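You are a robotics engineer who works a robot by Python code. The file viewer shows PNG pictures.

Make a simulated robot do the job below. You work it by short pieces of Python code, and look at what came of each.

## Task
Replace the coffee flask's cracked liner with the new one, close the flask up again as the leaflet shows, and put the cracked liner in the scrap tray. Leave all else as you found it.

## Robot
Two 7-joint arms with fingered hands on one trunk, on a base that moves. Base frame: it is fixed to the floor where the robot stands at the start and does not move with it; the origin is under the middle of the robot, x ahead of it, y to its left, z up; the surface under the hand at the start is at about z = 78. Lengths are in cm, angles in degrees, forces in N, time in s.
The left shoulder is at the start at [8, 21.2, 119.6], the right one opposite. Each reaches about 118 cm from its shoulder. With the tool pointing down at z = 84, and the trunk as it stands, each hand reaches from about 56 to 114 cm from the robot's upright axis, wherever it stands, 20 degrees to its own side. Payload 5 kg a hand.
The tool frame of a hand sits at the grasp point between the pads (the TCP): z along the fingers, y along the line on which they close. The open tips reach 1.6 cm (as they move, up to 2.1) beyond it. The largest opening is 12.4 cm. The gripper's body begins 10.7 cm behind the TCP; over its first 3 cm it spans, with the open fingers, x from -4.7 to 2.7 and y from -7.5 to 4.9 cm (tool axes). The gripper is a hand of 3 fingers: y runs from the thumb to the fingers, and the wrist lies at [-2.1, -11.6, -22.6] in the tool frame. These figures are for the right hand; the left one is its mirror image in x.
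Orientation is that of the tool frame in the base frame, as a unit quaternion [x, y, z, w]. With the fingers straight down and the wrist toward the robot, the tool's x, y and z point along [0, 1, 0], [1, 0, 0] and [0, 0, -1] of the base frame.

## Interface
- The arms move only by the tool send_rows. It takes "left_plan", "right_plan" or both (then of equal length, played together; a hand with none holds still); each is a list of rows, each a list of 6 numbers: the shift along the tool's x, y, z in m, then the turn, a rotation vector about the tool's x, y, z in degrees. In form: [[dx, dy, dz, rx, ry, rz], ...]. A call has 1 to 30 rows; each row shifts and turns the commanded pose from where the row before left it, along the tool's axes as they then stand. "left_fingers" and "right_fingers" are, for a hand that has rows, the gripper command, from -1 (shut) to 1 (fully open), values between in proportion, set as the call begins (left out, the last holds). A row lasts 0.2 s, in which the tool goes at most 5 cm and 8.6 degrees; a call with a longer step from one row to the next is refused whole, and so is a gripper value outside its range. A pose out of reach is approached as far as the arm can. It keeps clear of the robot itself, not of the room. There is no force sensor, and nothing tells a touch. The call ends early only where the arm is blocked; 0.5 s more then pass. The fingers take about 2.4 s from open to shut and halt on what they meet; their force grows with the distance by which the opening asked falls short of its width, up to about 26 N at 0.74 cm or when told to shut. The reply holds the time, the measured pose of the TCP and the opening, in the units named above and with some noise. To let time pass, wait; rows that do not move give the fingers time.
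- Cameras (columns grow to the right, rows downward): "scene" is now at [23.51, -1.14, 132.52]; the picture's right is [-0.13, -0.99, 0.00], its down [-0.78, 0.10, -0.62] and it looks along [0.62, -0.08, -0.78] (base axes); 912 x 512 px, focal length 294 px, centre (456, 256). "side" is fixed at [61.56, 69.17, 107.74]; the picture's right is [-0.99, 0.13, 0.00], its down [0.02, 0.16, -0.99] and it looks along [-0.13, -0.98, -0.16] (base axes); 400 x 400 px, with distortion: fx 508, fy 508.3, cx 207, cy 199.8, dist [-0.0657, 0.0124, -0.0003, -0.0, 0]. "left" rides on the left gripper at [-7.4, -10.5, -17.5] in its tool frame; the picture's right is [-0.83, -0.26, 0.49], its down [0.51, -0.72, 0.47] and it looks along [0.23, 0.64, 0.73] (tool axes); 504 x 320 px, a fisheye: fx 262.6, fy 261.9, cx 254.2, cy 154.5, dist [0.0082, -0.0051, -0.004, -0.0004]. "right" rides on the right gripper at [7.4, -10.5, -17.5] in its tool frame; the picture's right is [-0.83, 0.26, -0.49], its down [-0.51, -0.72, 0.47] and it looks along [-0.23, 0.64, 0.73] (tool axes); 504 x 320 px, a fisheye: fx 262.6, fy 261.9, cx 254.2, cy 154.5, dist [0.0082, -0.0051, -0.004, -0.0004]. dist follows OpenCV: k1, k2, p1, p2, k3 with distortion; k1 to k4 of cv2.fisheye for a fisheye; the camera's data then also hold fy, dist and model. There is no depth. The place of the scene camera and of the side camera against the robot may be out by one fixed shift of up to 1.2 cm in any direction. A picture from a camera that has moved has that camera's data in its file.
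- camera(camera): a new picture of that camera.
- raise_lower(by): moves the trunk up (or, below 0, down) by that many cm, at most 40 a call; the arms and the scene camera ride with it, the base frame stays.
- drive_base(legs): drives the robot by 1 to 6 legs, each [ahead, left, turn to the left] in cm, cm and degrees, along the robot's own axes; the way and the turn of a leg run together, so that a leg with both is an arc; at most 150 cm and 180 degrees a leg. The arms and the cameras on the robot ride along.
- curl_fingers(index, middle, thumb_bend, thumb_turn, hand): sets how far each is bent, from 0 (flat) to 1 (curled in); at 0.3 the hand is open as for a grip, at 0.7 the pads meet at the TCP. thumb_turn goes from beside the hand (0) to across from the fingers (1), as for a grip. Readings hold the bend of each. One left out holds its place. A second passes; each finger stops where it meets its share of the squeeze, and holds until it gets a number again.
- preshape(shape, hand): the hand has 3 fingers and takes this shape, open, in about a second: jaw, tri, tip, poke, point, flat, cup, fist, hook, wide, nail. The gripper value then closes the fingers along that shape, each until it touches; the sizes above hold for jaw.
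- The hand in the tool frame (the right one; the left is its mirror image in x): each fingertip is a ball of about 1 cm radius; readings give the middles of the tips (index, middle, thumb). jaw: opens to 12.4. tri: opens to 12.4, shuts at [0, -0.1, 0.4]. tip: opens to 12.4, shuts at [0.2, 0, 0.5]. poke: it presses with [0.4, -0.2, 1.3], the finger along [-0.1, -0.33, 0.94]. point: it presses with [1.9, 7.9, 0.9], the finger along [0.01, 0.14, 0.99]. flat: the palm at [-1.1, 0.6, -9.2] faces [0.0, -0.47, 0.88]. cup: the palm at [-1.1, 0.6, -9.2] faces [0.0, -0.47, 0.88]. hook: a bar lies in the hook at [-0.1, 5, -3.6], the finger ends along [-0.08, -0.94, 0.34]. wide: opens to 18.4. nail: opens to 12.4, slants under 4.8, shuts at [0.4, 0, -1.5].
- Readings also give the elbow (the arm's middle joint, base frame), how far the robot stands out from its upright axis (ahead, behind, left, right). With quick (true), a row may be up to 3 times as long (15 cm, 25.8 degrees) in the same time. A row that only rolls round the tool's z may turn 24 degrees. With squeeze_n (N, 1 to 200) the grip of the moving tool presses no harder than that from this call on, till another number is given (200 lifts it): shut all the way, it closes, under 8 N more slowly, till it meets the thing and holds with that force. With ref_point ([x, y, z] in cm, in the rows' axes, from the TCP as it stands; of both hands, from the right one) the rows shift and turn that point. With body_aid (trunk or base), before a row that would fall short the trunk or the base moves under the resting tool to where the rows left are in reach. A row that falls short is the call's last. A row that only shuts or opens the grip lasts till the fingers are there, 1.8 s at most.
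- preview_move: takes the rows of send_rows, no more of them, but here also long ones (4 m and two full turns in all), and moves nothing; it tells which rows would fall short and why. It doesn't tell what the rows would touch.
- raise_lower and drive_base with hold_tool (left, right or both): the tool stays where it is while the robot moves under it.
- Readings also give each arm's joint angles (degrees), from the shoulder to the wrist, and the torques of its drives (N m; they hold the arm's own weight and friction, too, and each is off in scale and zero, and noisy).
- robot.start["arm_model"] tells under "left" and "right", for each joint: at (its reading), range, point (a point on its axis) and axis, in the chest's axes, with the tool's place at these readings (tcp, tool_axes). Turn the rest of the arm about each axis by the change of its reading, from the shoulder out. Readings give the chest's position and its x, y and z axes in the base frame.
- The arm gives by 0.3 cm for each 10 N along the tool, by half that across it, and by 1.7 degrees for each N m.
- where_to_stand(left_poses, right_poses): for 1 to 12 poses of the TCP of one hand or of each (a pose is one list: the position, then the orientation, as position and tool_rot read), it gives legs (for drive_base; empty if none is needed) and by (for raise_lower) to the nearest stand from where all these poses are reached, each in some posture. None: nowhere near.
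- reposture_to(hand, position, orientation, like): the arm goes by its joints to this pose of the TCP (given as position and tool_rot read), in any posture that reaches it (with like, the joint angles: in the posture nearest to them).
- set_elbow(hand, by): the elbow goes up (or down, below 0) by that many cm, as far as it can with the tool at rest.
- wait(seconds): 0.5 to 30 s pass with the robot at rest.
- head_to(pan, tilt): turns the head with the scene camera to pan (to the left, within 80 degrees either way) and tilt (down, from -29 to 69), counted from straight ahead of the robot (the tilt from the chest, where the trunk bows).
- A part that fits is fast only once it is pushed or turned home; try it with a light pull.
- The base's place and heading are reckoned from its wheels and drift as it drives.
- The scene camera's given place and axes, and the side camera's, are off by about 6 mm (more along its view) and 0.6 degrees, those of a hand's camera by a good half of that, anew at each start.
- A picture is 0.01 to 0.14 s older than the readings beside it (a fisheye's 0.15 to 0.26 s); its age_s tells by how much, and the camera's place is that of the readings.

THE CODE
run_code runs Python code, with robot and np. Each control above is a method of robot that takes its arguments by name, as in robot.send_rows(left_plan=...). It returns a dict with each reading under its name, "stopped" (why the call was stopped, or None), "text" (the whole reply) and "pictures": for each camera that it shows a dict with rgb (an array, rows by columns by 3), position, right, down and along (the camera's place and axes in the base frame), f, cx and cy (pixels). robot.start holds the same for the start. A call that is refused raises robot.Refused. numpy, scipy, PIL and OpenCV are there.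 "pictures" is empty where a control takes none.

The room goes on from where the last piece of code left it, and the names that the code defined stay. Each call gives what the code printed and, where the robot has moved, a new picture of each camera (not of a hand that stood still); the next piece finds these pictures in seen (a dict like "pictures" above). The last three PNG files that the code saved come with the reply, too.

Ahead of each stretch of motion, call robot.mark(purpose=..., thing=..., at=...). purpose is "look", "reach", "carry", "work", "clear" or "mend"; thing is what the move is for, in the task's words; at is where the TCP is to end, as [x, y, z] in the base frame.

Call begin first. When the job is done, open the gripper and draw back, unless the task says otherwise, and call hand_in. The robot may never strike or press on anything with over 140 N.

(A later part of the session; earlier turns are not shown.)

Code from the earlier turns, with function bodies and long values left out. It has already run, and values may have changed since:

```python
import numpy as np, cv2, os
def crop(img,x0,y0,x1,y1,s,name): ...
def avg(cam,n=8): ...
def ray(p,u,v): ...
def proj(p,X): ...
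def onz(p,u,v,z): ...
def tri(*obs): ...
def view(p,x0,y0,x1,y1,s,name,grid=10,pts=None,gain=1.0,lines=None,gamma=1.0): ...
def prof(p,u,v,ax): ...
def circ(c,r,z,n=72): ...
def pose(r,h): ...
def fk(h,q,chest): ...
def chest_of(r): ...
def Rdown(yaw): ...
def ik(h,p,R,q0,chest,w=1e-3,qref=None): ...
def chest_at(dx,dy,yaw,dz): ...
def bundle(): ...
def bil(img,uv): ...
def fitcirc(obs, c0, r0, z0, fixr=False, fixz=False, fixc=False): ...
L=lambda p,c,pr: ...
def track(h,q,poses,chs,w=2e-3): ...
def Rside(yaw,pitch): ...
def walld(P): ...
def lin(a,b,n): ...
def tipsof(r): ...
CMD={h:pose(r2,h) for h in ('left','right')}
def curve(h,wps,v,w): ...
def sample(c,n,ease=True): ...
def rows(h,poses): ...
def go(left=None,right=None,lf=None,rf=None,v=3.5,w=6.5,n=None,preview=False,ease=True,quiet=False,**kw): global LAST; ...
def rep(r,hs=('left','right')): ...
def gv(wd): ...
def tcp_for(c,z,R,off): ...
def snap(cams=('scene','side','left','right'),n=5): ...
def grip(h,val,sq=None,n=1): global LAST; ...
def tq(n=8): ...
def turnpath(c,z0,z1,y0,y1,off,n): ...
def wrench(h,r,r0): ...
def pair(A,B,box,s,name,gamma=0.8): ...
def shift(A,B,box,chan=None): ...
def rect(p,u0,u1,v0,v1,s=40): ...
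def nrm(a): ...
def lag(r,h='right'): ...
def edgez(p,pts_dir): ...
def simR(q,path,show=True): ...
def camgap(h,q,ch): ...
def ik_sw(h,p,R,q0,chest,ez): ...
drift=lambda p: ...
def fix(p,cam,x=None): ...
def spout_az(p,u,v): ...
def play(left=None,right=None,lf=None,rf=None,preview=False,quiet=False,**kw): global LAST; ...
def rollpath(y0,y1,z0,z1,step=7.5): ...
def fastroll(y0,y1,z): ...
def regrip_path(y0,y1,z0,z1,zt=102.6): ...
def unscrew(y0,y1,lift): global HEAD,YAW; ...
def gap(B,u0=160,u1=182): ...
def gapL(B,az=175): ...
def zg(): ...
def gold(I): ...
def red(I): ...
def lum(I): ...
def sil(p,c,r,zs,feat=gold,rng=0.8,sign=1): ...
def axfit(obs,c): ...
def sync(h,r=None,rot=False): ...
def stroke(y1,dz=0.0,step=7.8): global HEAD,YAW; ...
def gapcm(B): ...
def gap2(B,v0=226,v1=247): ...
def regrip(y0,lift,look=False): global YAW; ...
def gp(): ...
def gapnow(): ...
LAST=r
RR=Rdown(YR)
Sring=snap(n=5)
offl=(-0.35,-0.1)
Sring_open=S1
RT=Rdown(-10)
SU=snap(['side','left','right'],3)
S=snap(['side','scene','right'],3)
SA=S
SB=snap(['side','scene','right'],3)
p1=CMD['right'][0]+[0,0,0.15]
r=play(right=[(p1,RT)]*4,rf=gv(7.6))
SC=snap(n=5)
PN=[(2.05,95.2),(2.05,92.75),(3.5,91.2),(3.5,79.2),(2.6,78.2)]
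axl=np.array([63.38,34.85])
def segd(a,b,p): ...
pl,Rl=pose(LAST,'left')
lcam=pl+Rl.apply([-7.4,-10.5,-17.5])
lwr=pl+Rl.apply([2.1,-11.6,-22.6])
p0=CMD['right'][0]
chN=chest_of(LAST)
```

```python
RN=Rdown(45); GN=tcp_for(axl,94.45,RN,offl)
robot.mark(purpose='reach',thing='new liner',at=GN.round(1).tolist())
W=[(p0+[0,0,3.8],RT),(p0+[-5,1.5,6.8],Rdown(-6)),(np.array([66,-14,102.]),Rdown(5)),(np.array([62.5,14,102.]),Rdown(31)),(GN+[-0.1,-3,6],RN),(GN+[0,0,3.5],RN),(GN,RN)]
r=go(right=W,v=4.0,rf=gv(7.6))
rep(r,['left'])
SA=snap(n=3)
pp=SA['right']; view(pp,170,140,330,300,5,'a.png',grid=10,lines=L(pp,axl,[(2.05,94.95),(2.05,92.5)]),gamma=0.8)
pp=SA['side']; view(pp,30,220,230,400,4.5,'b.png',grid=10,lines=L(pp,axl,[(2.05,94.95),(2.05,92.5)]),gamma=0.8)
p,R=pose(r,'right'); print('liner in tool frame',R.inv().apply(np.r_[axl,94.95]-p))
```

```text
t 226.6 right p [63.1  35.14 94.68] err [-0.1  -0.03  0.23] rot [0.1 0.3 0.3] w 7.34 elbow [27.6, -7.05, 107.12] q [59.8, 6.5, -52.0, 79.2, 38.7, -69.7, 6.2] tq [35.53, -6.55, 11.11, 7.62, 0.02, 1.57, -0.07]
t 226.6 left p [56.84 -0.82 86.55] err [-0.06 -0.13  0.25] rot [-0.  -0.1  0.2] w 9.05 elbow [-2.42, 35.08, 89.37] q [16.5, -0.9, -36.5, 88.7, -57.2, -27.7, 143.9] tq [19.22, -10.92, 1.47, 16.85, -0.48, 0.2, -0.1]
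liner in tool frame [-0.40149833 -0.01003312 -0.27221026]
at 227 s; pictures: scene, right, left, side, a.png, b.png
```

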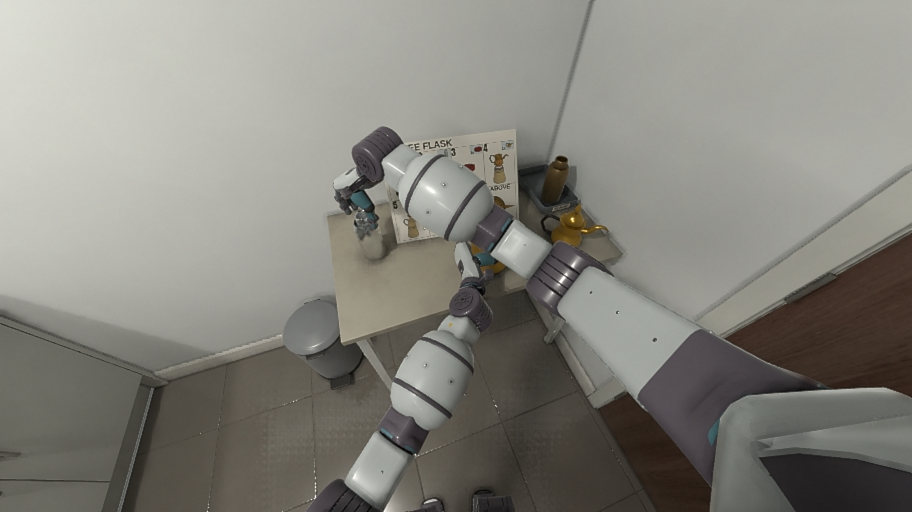

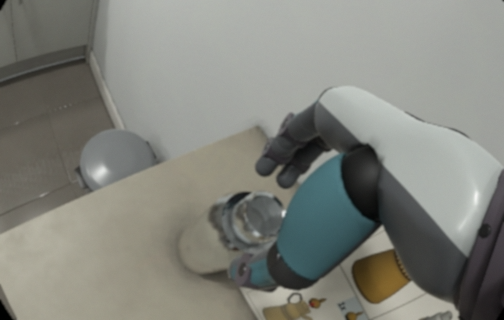

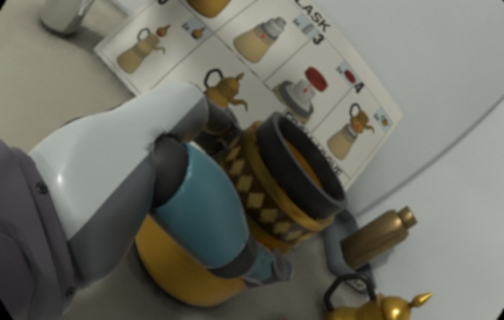

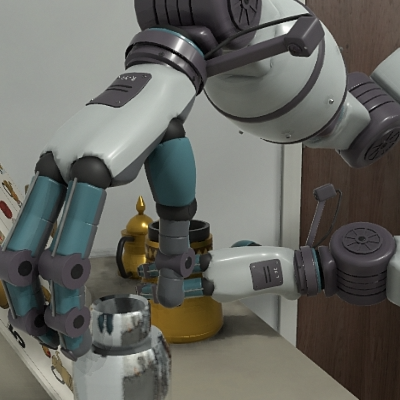

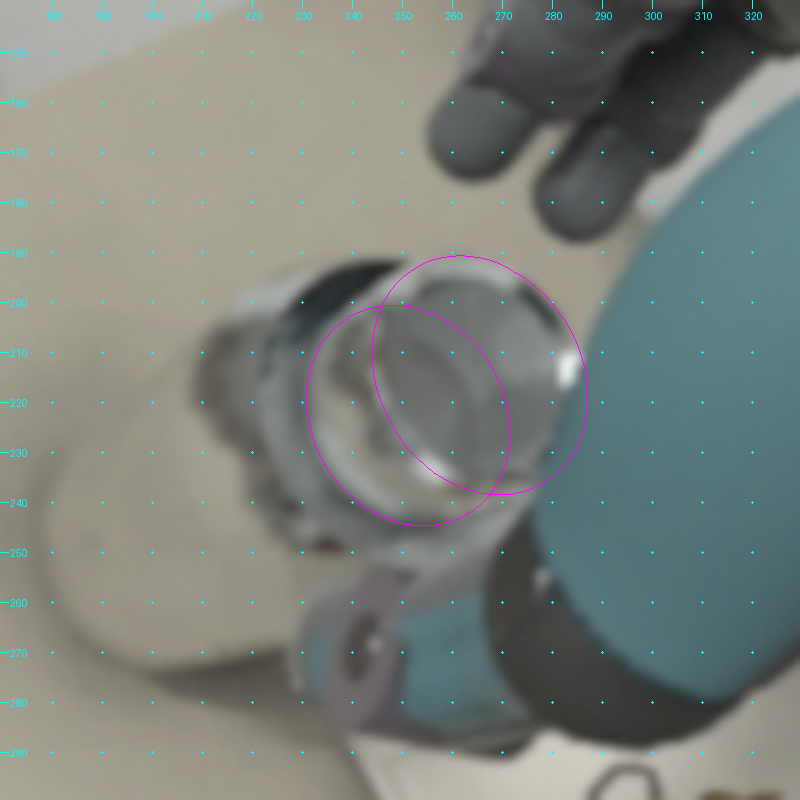

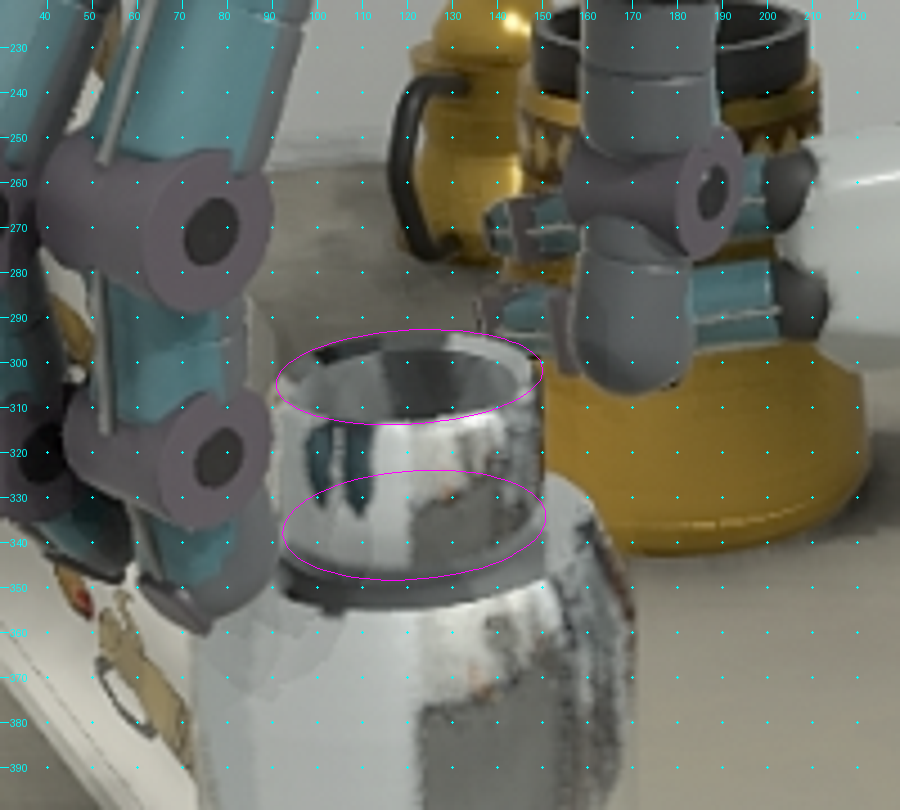

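```python
print('body shift',shift(SC['side'],SA['side'],(190,305,230,345),1), shift(SU['left'],SA['left'],(255,125,340,230),1))
sync('right'); GN2=tcp_for(axl,94.36,RN,offl)
r=play(right=[(GN2,RN)]*5,rf=-1,squeeze_n=18)
if r['right_width']>3.7: r=play(right=[(GN2,RN)]*2)
print(r['right_fingertips'])
SB=snap(['side','right'],3)
pair(SA['side'],SB['side'],(40,250,200,400),3.2,'a.png')
pair(SU['right'],SB['right'],(170,160,300,290),4,'b.png')
```

```text
body shift [0.03 0.01] [ 0.42 -0.2 ]
t 228.1 right p [63.12 35.07 94.4 ] err [-0.08 -0.1   0.04] rot [0.1 0.3 0.3] w 4.08 elbow [27.58, -7.12, 107.07] q [59.7, 6.5, -52.0, 79.0, 38.6, -69.4, 6.1] tq [35.73, -6.75, 11.54, 7.98, 0.14, 1.45, -0.12]
t 229.1 right p [63.17 35.07 94.35] err [-0.03 -0.1  -0.01] rot [0.1 0.3 0.2] w 3.38 elbow [27.53, -6.65, 106.95] q [59.7, 6.5, -52.0, 78.8, 38.6, -69.3, 6.0] tq [35.86, -6.4, 12.31, 7.84, 0.11, 1.55, 0.0]
[[0.93, 2.49, 0.53], [-1.65, 2.5, 0.33], [-0.02, -2.88, 0.32]]
at 229 s; pictures: scene, right, side, a.png, b.png
```

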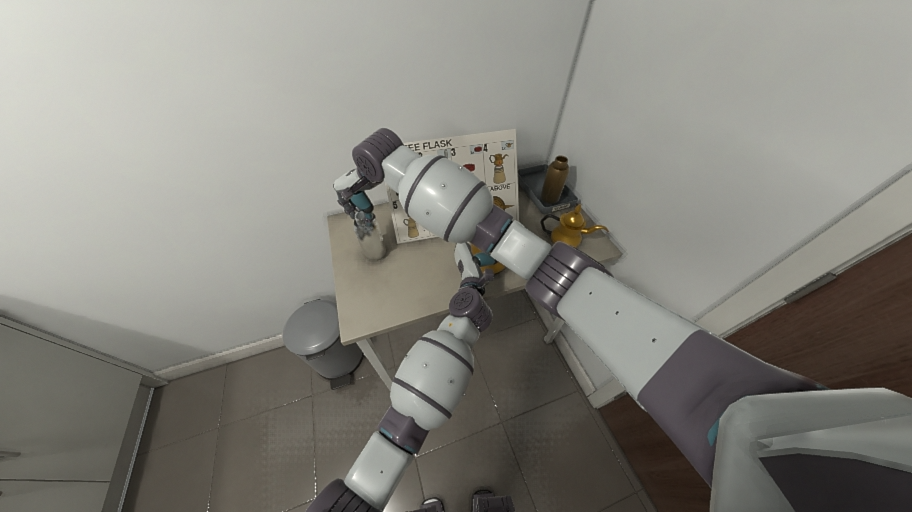

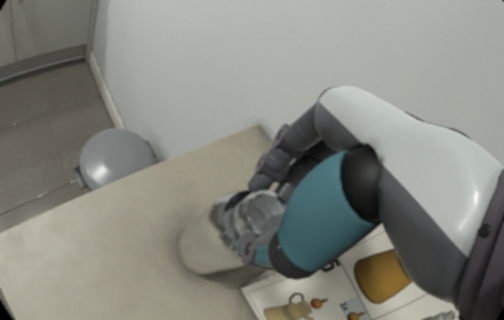

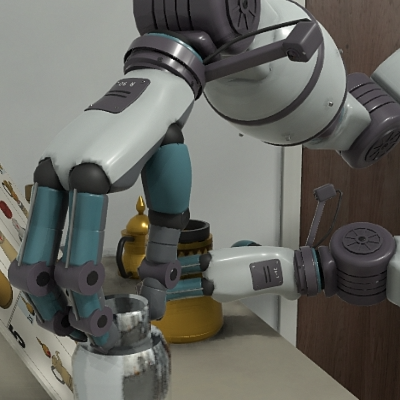

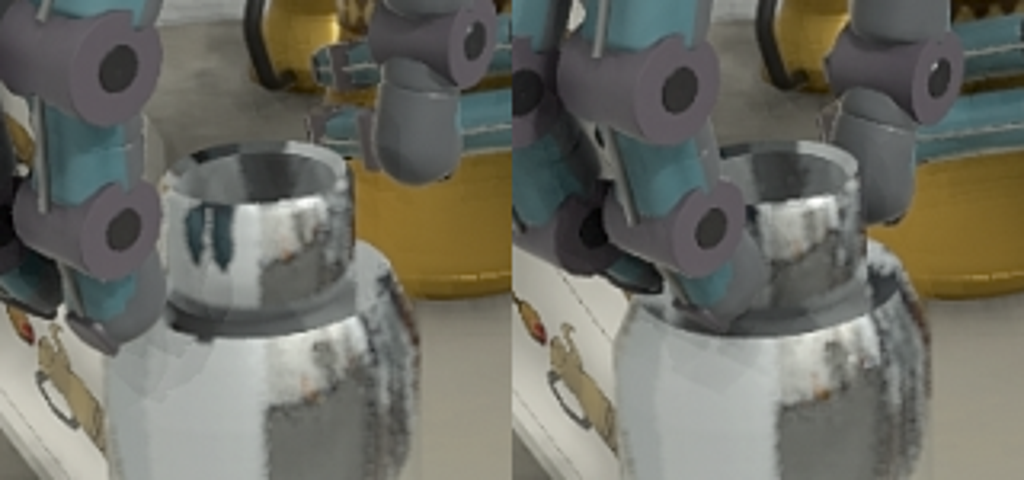

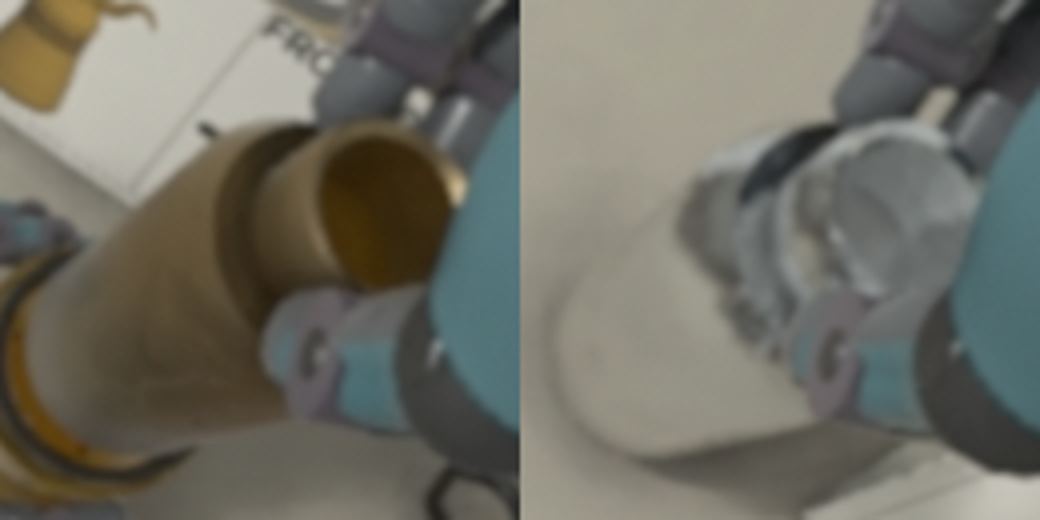

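```python
axb=np.array([56.49,-0.28])
RI=Rdown(20); GI=tcp_for(axb,111.2,RI,offl)
robot.mark(purpose='carry',thing='new liner',at=tcp_for(axb,95.5,RI,offl).round(1).tolist())
W=[(GN2+[0,0,3],RN),(GN2+[-2,-3.5,11],Rdown(43)),(np.array([58.8,18,112.3]),Rdown(34)),(GI+[0.4,4.5,1.3],Rdown(23)),(GI,RI)]
r=go(right=W,v=2.9)
SA=snap(n=5); p,R=pose(r,'right')
print('liner by hand',(p+R.apply([offl[0],offl[1],0])).round(2))
PLN=lambda zt:[(3.5,zt-16),(2.6,zt-17),(3.5,zt-12),(3.5,zt-4)]
zt=p[2]+0.6
view(SA['side'],120,70,240,250,5,'a.png',grid=10,lines=L(SA['side'],axb,PLN(zt)+[(4.22,93),(3.7,93)]),gamma=0.8)
view(SA['left'],220,0,504,250,3.5,'b.png',grid=20,lines=L(SA['left'],axb,PLN(zt)+[(4.22,93),(3.7,93)]),gamma=0.8)
view(SA['right'],130,170,300,310,5.5,'c.png',grid=20,lines=L(SA['right'],axb,PLN(zt)[:2]+[(4.22,93),(3.7,93)]),gamma=0.8)
```

```text
t 233.1 right p [ 5.6670e+01 -2.0000e-02  1.1128e+02] err [ 0.21 -0.1   0.08] rot [0.1 0.3 0.2] w 3.28 elbow [19.08, -31.97, 110.98] q [54.3, 37.8, -31.6, 112.8, 46.5, -90.1, 23.0] tq [31.14, 7.13, 12.88, 5.85, -0.42, 1.4, -0.1]
liner by hand [ 56.7   -0.38 111.28]
at 233 s; pictures: scene, right, side, a.png, b.png, c.png
```

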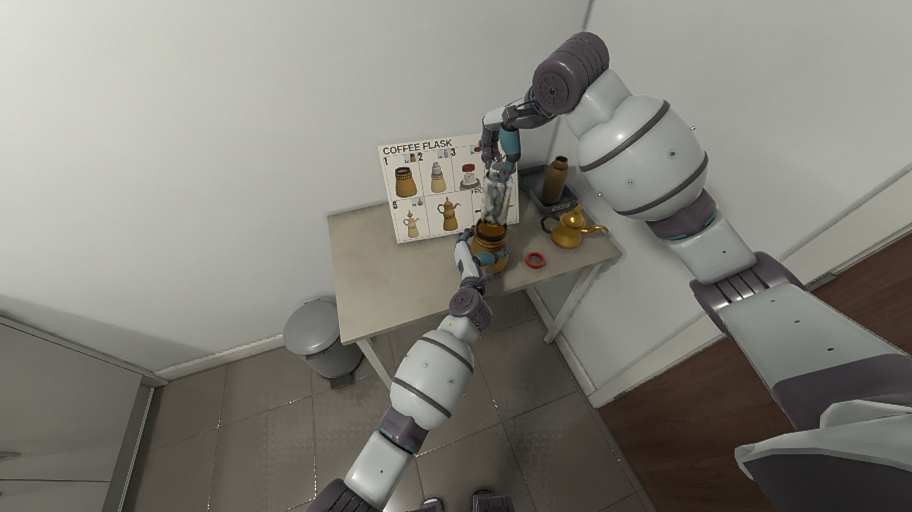

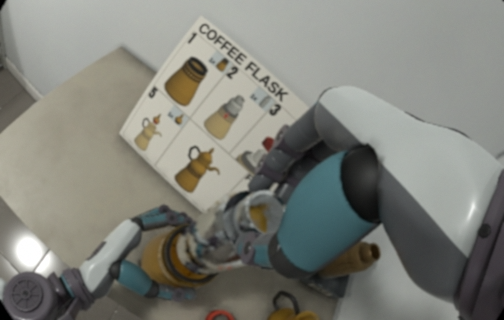

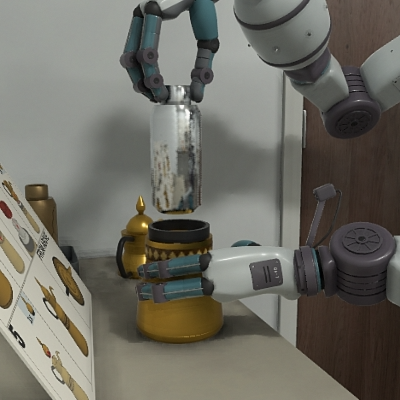

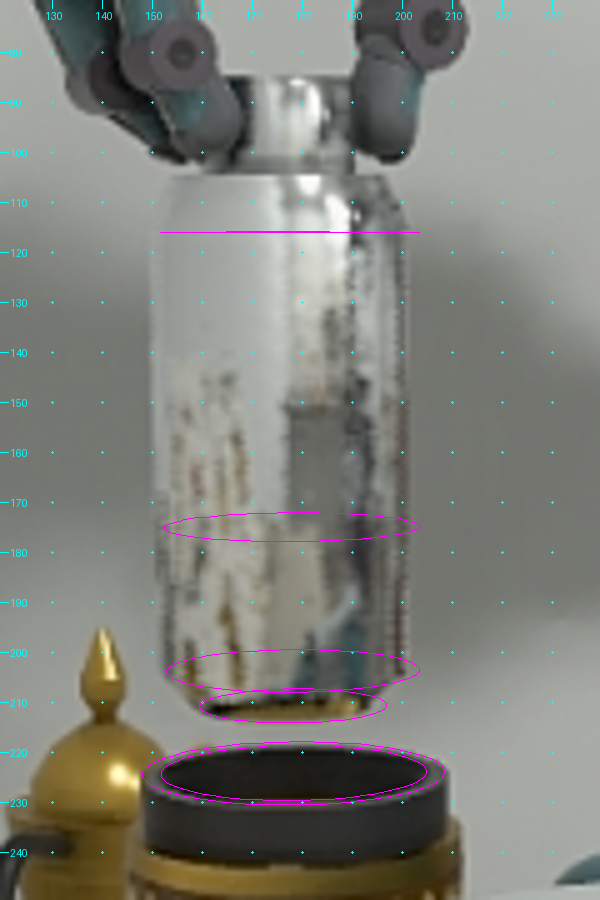

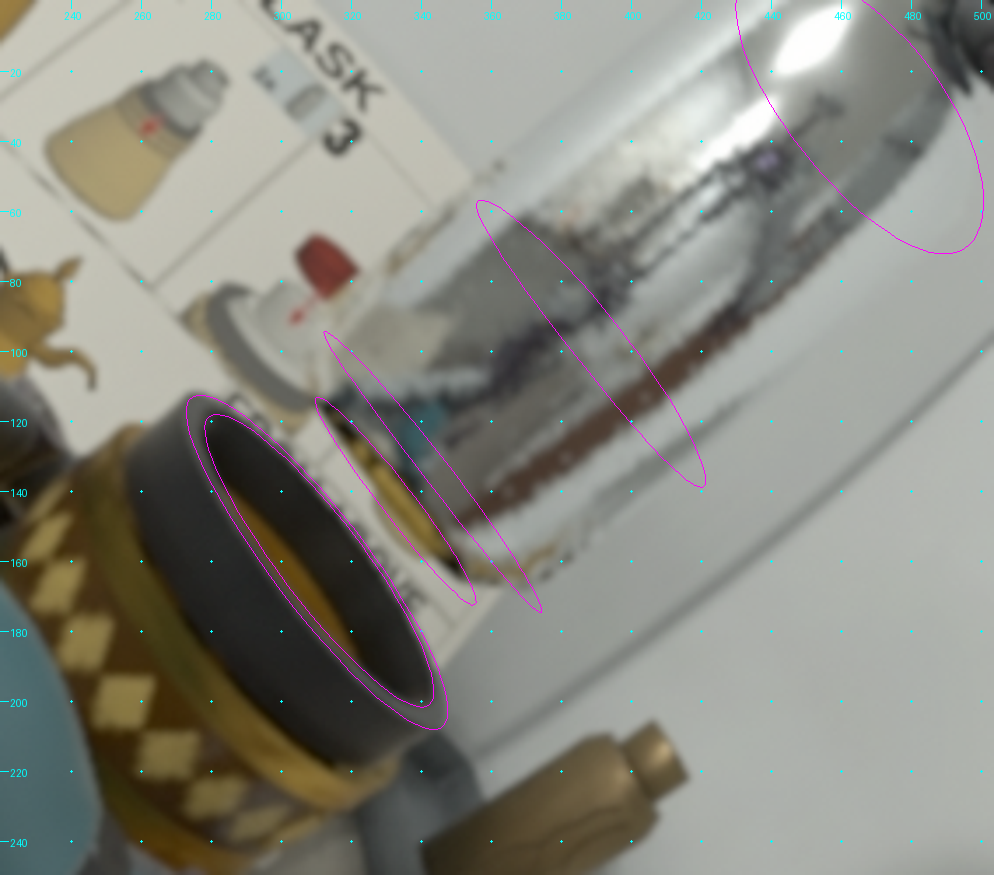

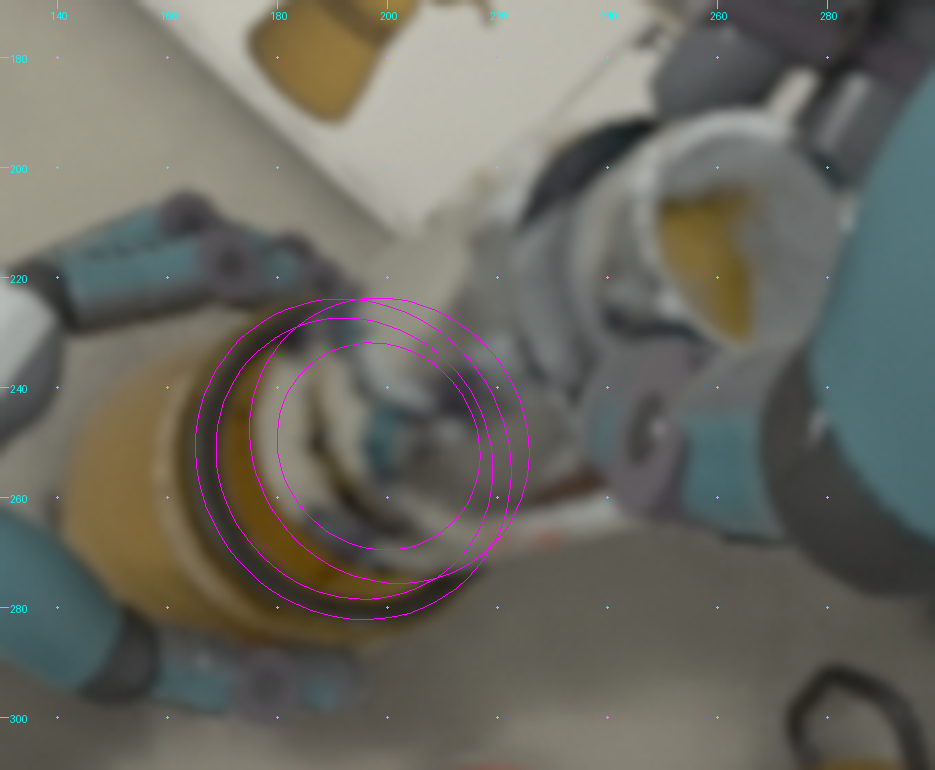

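```python
sync('right'); p0=CMD['right'][0].copy()
d=np.array([-0.3,-0.1,0]); PIc=p0+d
zs=[110.9,110.2,109.3,108.2,106.8,105.0,103.0,101.0,99.3,98.0,97.2,96.8]
P=[(np.r_[(p0+d*min(1,(i+1)/2))[:2],z],RI) for i,z in enumerate(zs)]
r=play(right=P); rep(r,['left'])
SB=snap(n=3)
pair(SA['side'],SB['side'],(130,160,230,350),5,'a.png')
pair(Sring['left'],SB['left'],(240,70,400,230),3,'b.png')
print('body shift',shift(SA['side'],SB['side'],(190,305,230,345),1),'in hand',shift(SA['right'],SB['right'],(240,186,280,200),1))
```

```text
t 235.9 right p [ 5.629e+01 -8.000e-02  9.658e+01] err [-0.08  0.04 -0.22] rot [0.  0.3 0.2] w 3.28 elbow [13.09, -32.33, 105.49] q [42.5, 38.2, -34.3, 109.4, 38.7, -76.4, 20.9] tq [26.86, 9.44, 13.27, 6.83, -0.21, 1.16, -0.02]
t 235.9 left p [56.81 -0.79 86.56] err [-0.09 -0.1   0.26] rot [ 0.1 -0.   0.1] w 9.12 elbow [-2.17, 35.41, 89.25] q [16.4, -0.8, -36.5, 88.8, -56.8, -27.7, 143.8] tq [18.95, -11.58, 1.68, 15.97, -0.69, 0.04, -0.06]
body shift [0.22 0.06] in hand [-0.01 -0.29]
at 236 s; pictures: scene, right, side, a.png, b.png
```

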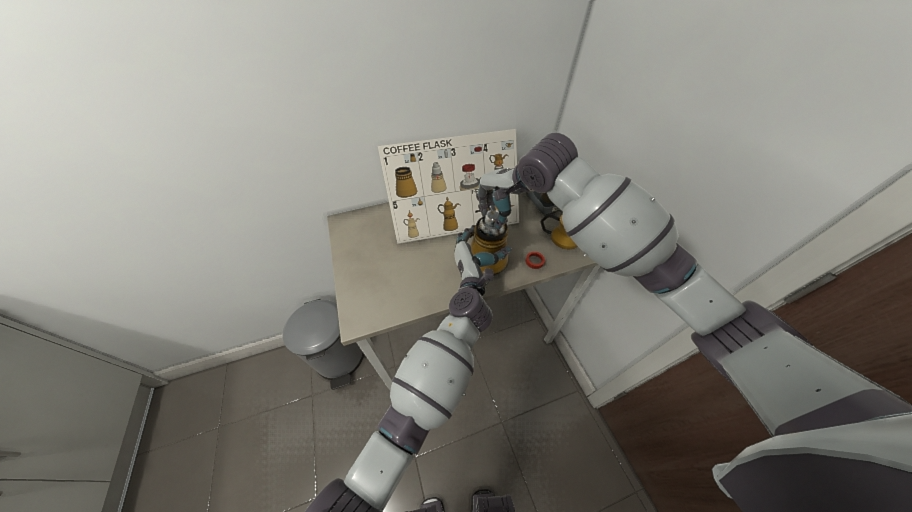

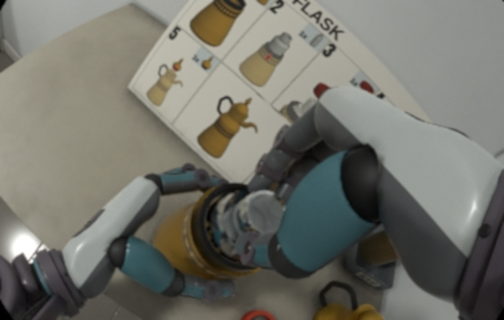

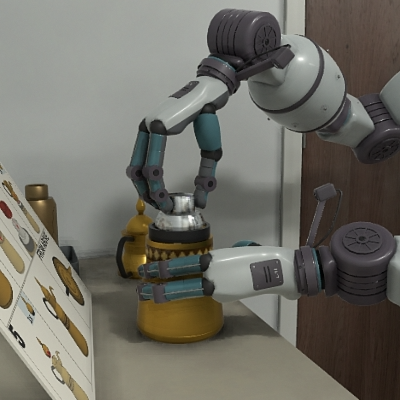

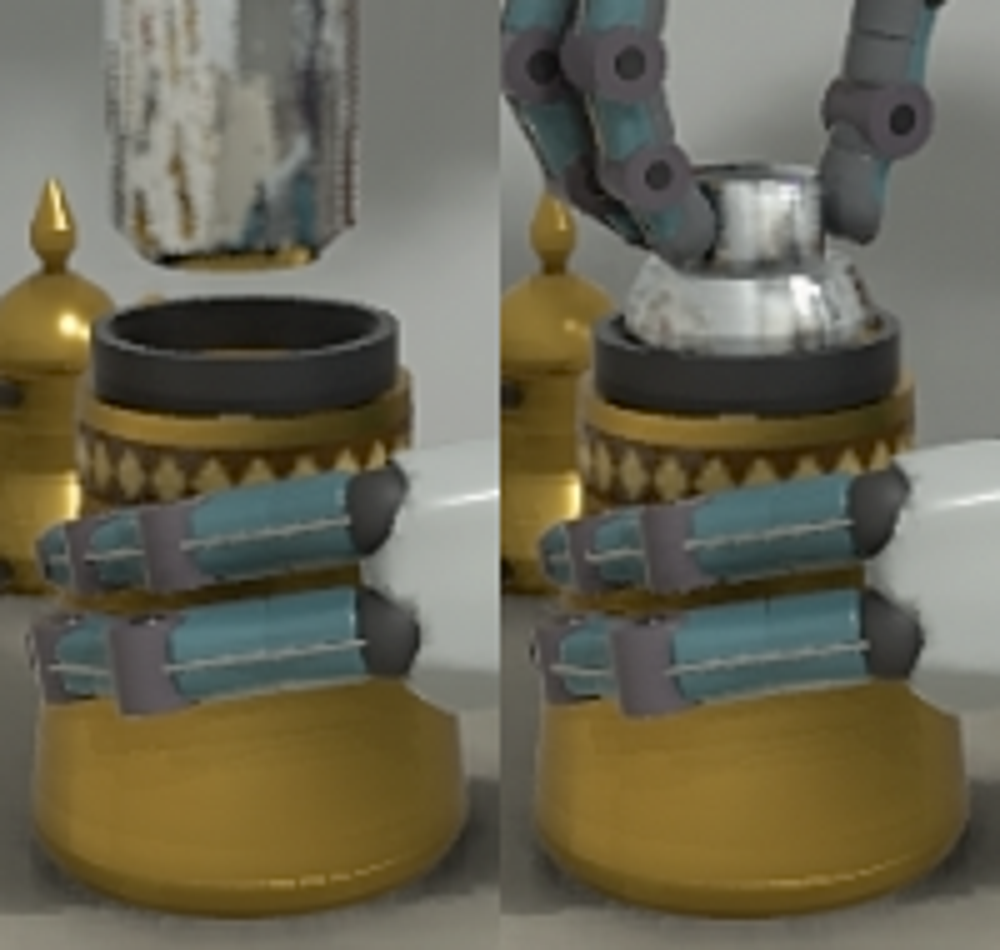

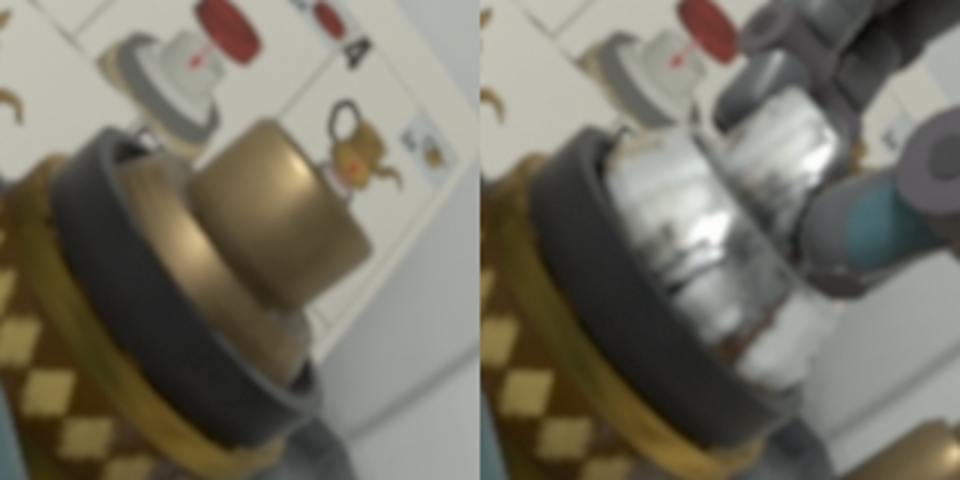

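```python
sync('right'); p0=CMD['right'][0].copy()+[0.07,0,0]
r=play(right=[(np.r_[p0[:2],z],RI) for z in (96.2,95.8,95.5,95.3)]); rep(r,['left'])
SC=snap(n=5)
pair(Sring['side'],SC['side'],(140,180,220,250),6,'a.png')
pair(Sring['left'],SC['left'],(240,70,400,230),3,'b.png')
print('lag',lag(r),'in hand',shift(SB['right'],SC['right'],(240,186,280,200),1))
```

```text
t 237.0 right p [ 5.638e+01 -3.000e-02  9.552e+01] err [0.02 0.05 0.22] rot [0.1 0.2 0.2] w 3.31 elbow [12.57, -32.49, 105.07] q [41.9, 38.1, -34.5, 108.7, 38.3, -75.4, 20.6] tq [23.63, 8.52, 13.1, 6.65, -0.51, 0.92, -0.26]
t 237.0 left p [56.8  -0.79 86.56] err [-0.1  -0.1   0.26] rot [ 0.1 -0.   0.1] w 9.12 elbow [-1.96, 35.53, 89.67] q [16.4, -0.8, -36.5, 88.7, -56.8, -27.7, 143.8] tq [18.92, -11.77, 1.83, 16.31, -0.74, 0.05, -0.03]
lag -0.21999999999999886 in hand [ 0.04 -0.01]
at 237 s; pictures: scene, right, side, a.png, b.png
```

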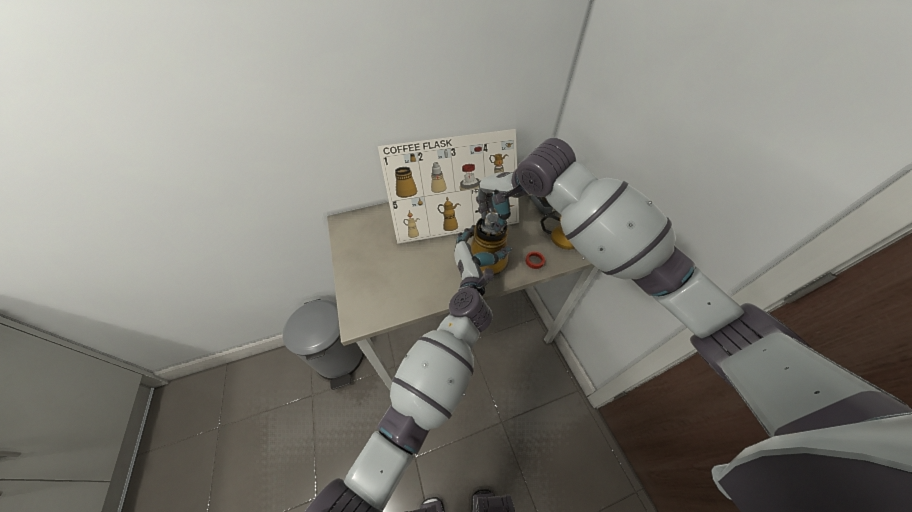

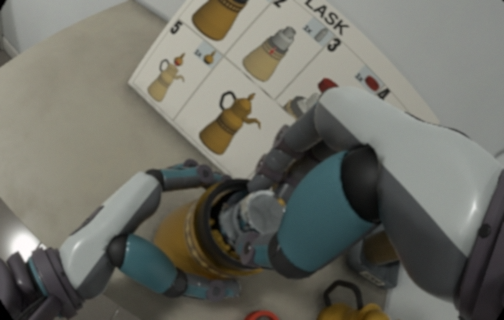

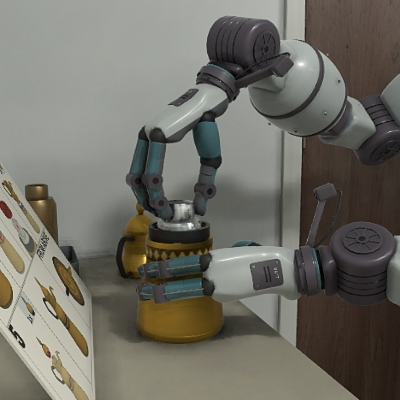

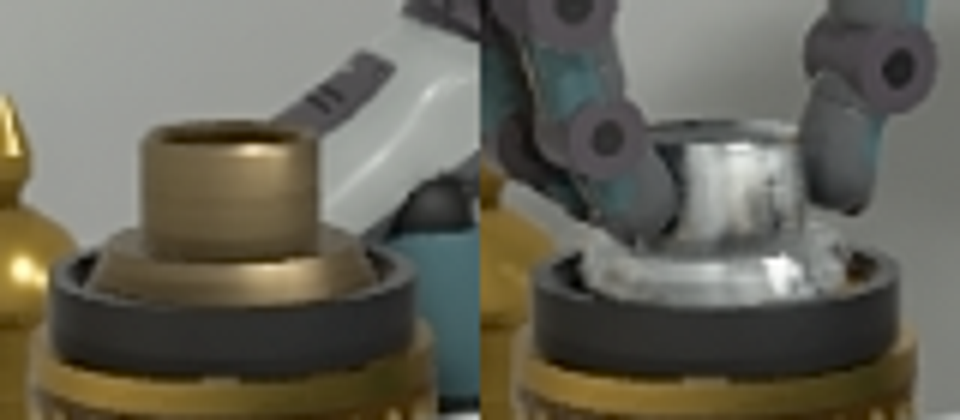

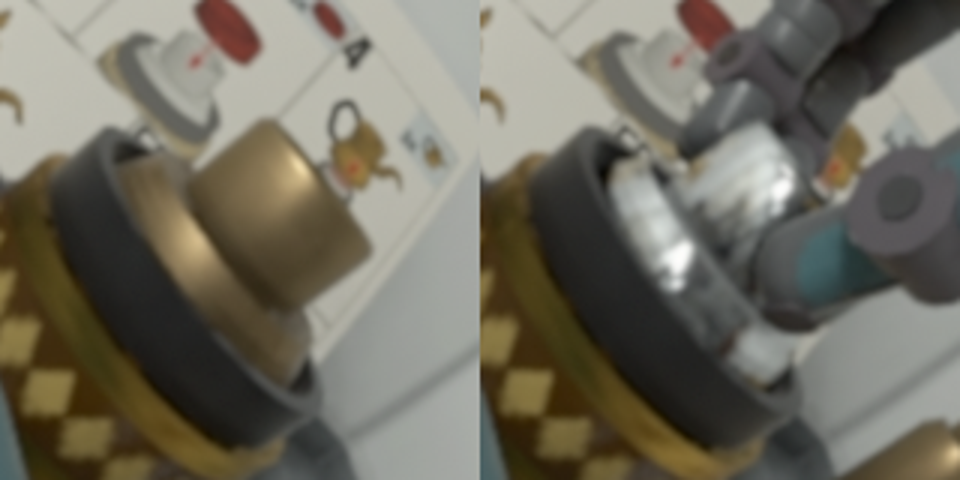

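```python
robot.mark(purpose='work',thing='new liner',at=[56.4,0,95.4])
r=play(right=[(np.r_[p0[:2],z],RI) for z in (95.15,95.02)]); print('lag',lag(r))
SD=snap(['side','left','right'],3)
print('in hand',shift(SC['right'],SD['right'],(240,186,280,200),1),'liner side',shift(SC['side'],SD['side'],(176,196,190,206),1))
robot.mark(purpose='clear',thing='new liner',at=[56.4,0,99.5])
r=play(right=[(np.r_[p0[:2],z],RI) for z in (95.35,95.45,95.5,95.5)],rf=gv(7.8))
SE=snap(n=5)
pair(Sring['side'],SE['side'],(140,180,220,250),6,'a.png')
pair(Sring['left'],SE['left'],(240,70,400,230),3,'b.png')
# ring on the table
obs=[(Sring_open['right'],None)]
cr=np.array([53.6,-14.7])
out=[]
for pp,hw in ((Sring_open['right'],45),(SE['scene'],16),(SA['right'],25)):
    q=proj(pp,np.array([[*cr,79.]]))[0]; print(q)
pp=Sring_open['right']; view(pp,205,165,305,265,8,'c.png',grid=10,lines=L(pp,cr,[(2.78,78.05),(2.78,79.6),(2.1,79.6)]))
```

```text
t 237.5 right p [56.37 -0.   95.47] err [0.01 0.08 0.45] rot [0.1 0.2 0.2] w 3.29 elbow [12.98, -32.16, 104.85] q [41.8, 38.0, -34.6, 108.7, 38.1, -75.3, 20.6] tq [22.27, 7.99, 11.63, 5.26, -0.68, 0.64, -0.19]
lag -0.45000000000000284
in hand [0.01 0.01] liner side [0.03 0.02]
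t 238.8 right p [56.33 -0.   95.49] err [-0.03  0.08 -0.01] rot [0.  0.4 0.2] w 6.07 elbow [12.92, -32.3, 104.9] q [41.9, 38.0, -34.6, 108.8, 38.2, -75.6, 20.7] tq [26.3, 7.09, 13.28, 7.52, 0.06, 1.38, 0.01]
[260.94493851 218.61796335]
[534.24101223 259.23486236]
[218.87296003 324.01013535]
at 239 s; pictures: scene, right, side, a.png, b.png, c.png
```

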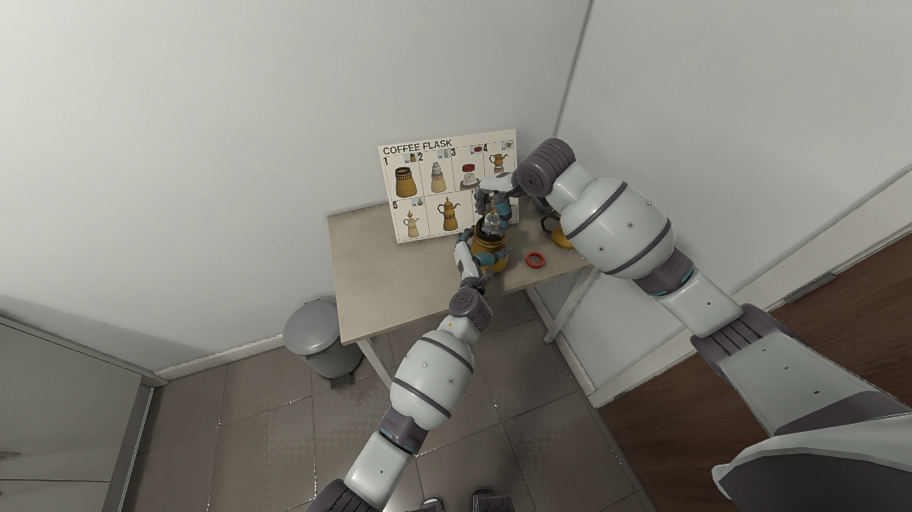

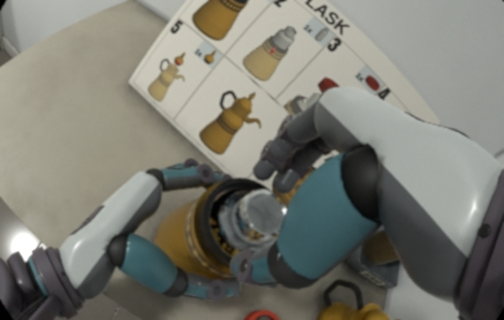

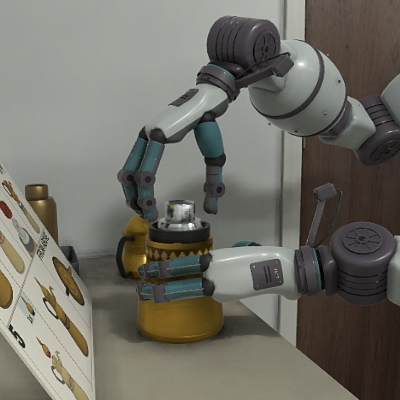

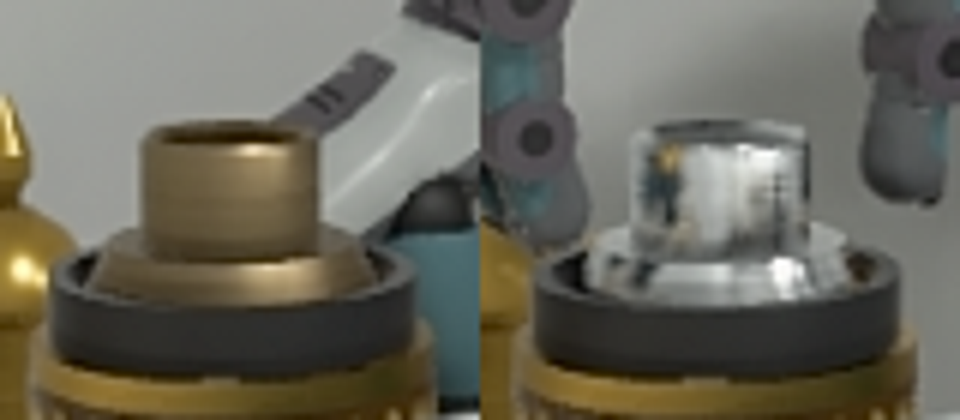

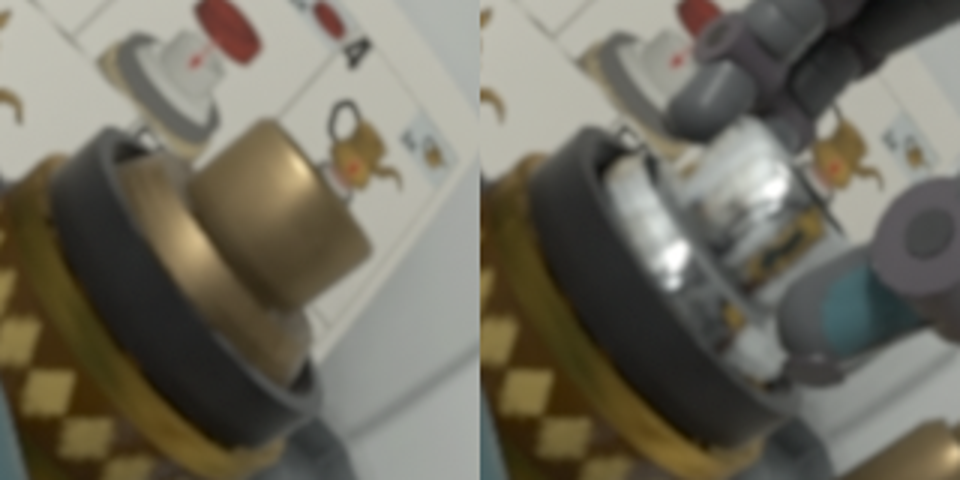

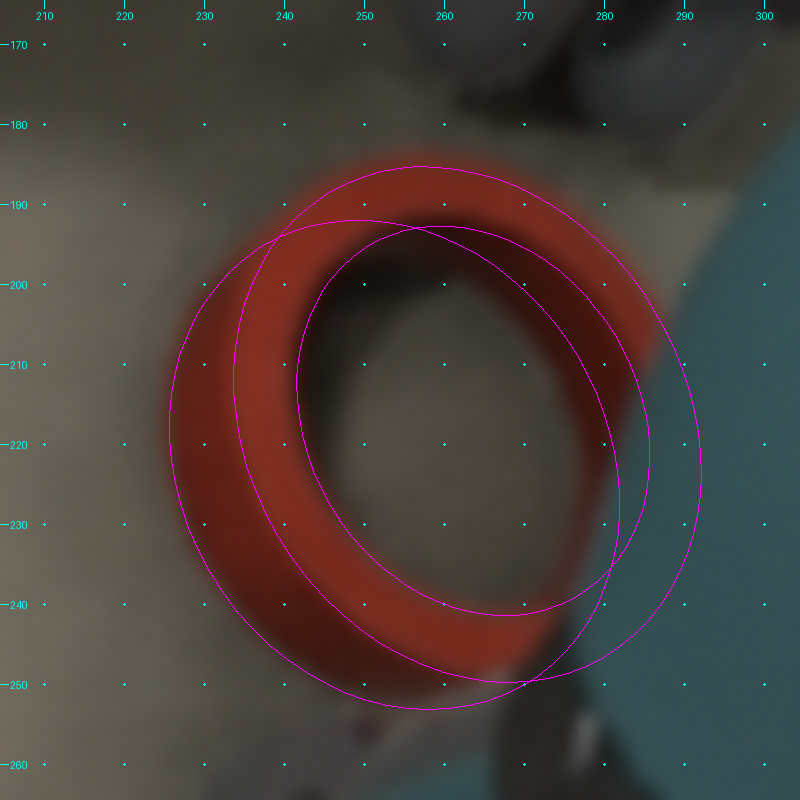

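```python
SEAT=SE
sync('right'); p0=CMD['right'][0].copy()
cr=np.array([53.72,-14.62]); GR=tcp_for(cr,79.95,RR,offl)
robot.mark(purpose='reach',thing='red ring',at=[53.7,-14.3,79.6])
W=[(p0+[0,-0.2,3.3],RI),(p0+[-0.8,-5,4.2],Rdown(18)),(GR+[0.3,1.3,13.5],Rdown(13)),(GR+[0,0,5],RR),(GR,RR)]
r=go(right=W,v=3.0,rf=gv(7.8))
SA=snap(['right','scene'],3); p,R=pose(r,'right')
print('ring in tool',R.inv().apply(np.r_[cr,78.83]-p))
pp=SA['right']; view(pp,195,145,315,285,6,'c.png',grid=10,lines=L(pp,cr,[(2.78,78.05),(2.78,79.6),(2.1,79.6)]))
```

```text
t 242.0 right p [ 53.64 -14.4   80.02] err [-0.11 -0.14  0.07] rot [0.3 0.2 0. ] w 7.7 elbow [2.37, -37.08, 103.98] q [26.0, 45.3, -29.0, 99.9, 36.4, -56.1, 18.4] tq [20.3, 14.3, 13.66, 6.81, -0.06, 1.41, -0.23]
ring in tool [-0.23888051  0.03508019  1.18853081]
at 242 s; pictures: scene, right, side, c.png
```

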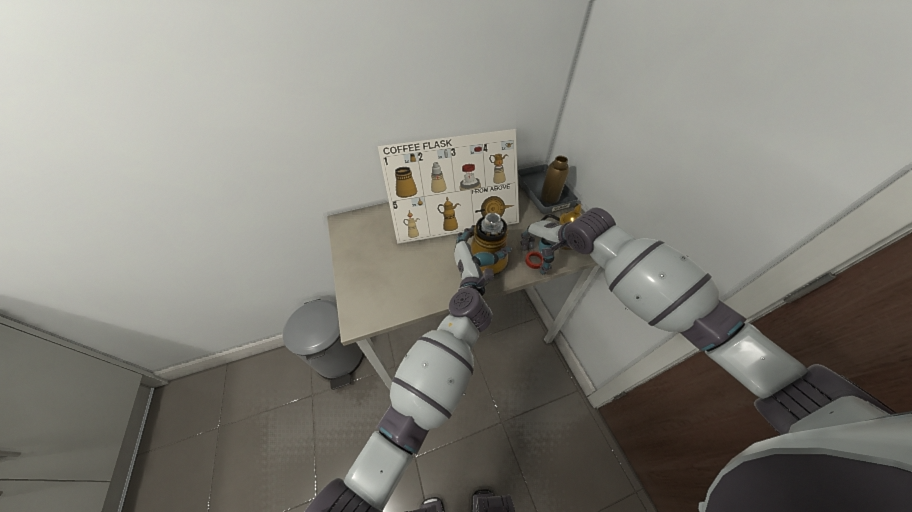

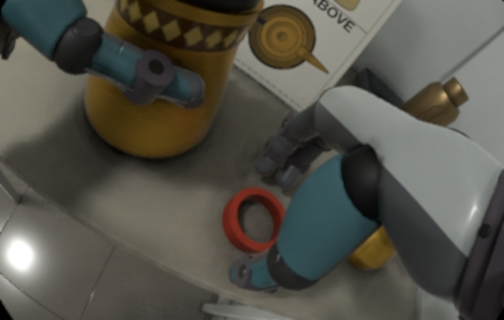

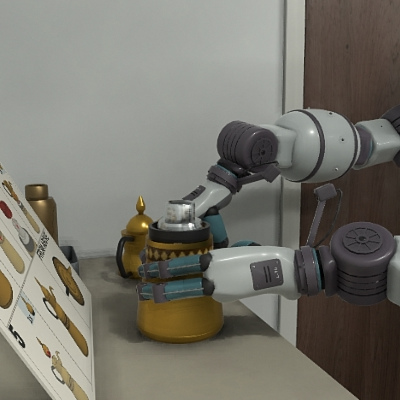

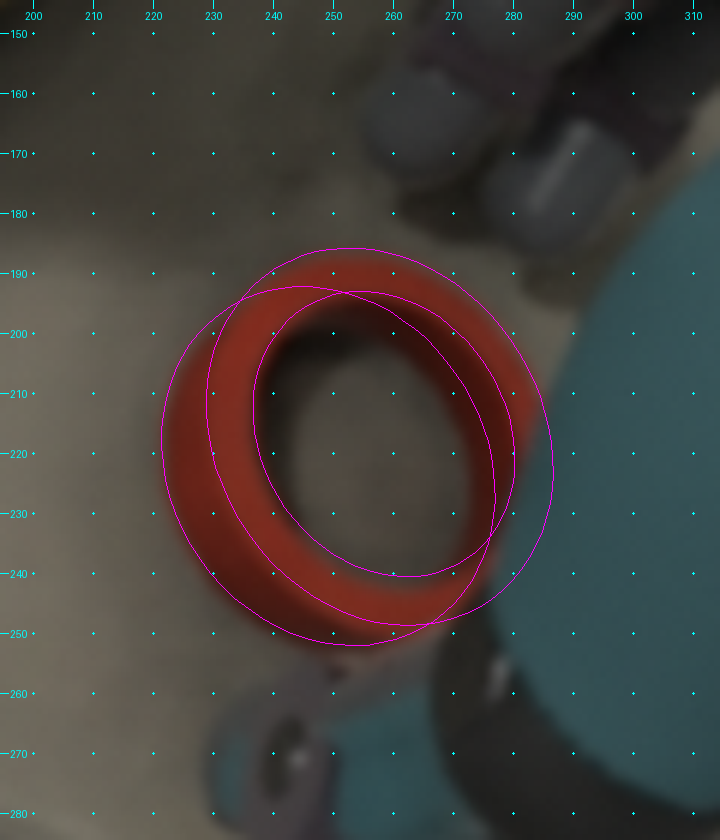

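```python
sync('right'); GR=np.array([53.68,-14.33,79.58])
r=play(right=[(GR,RR)]*4,rf=-1,squeeze_n=18)
if r['right_width']>5.1: r=play(right=[(GR,RR)]*2)
print(r['right_fingertips'])
SB=snap(['right'],3)
pair(Sring['right'],SB['right'],(200,150,320,280),4.2,'a.png')
```

```text
t 243.3 right p [ 53.81 -14.31  79.65] err [0.13 0.02 0.07] rot [0.3 0.  0. ] w 5.03 elbow [2.39, -36.89, 104.05] q [26.1, 44.9, -29.2, 99.3, 36.1, -55.6, 18.3] tq [18.65, 14.56, 12.24, 7.27, -0.12, 1.09, -0.16]
[[0.88, 3.34, 0.53], [-1.6, 3.34, 0.54], [-0.09, -3.79, 0.44]]
at 243 s; pictures: scene, right, side, a.png
```

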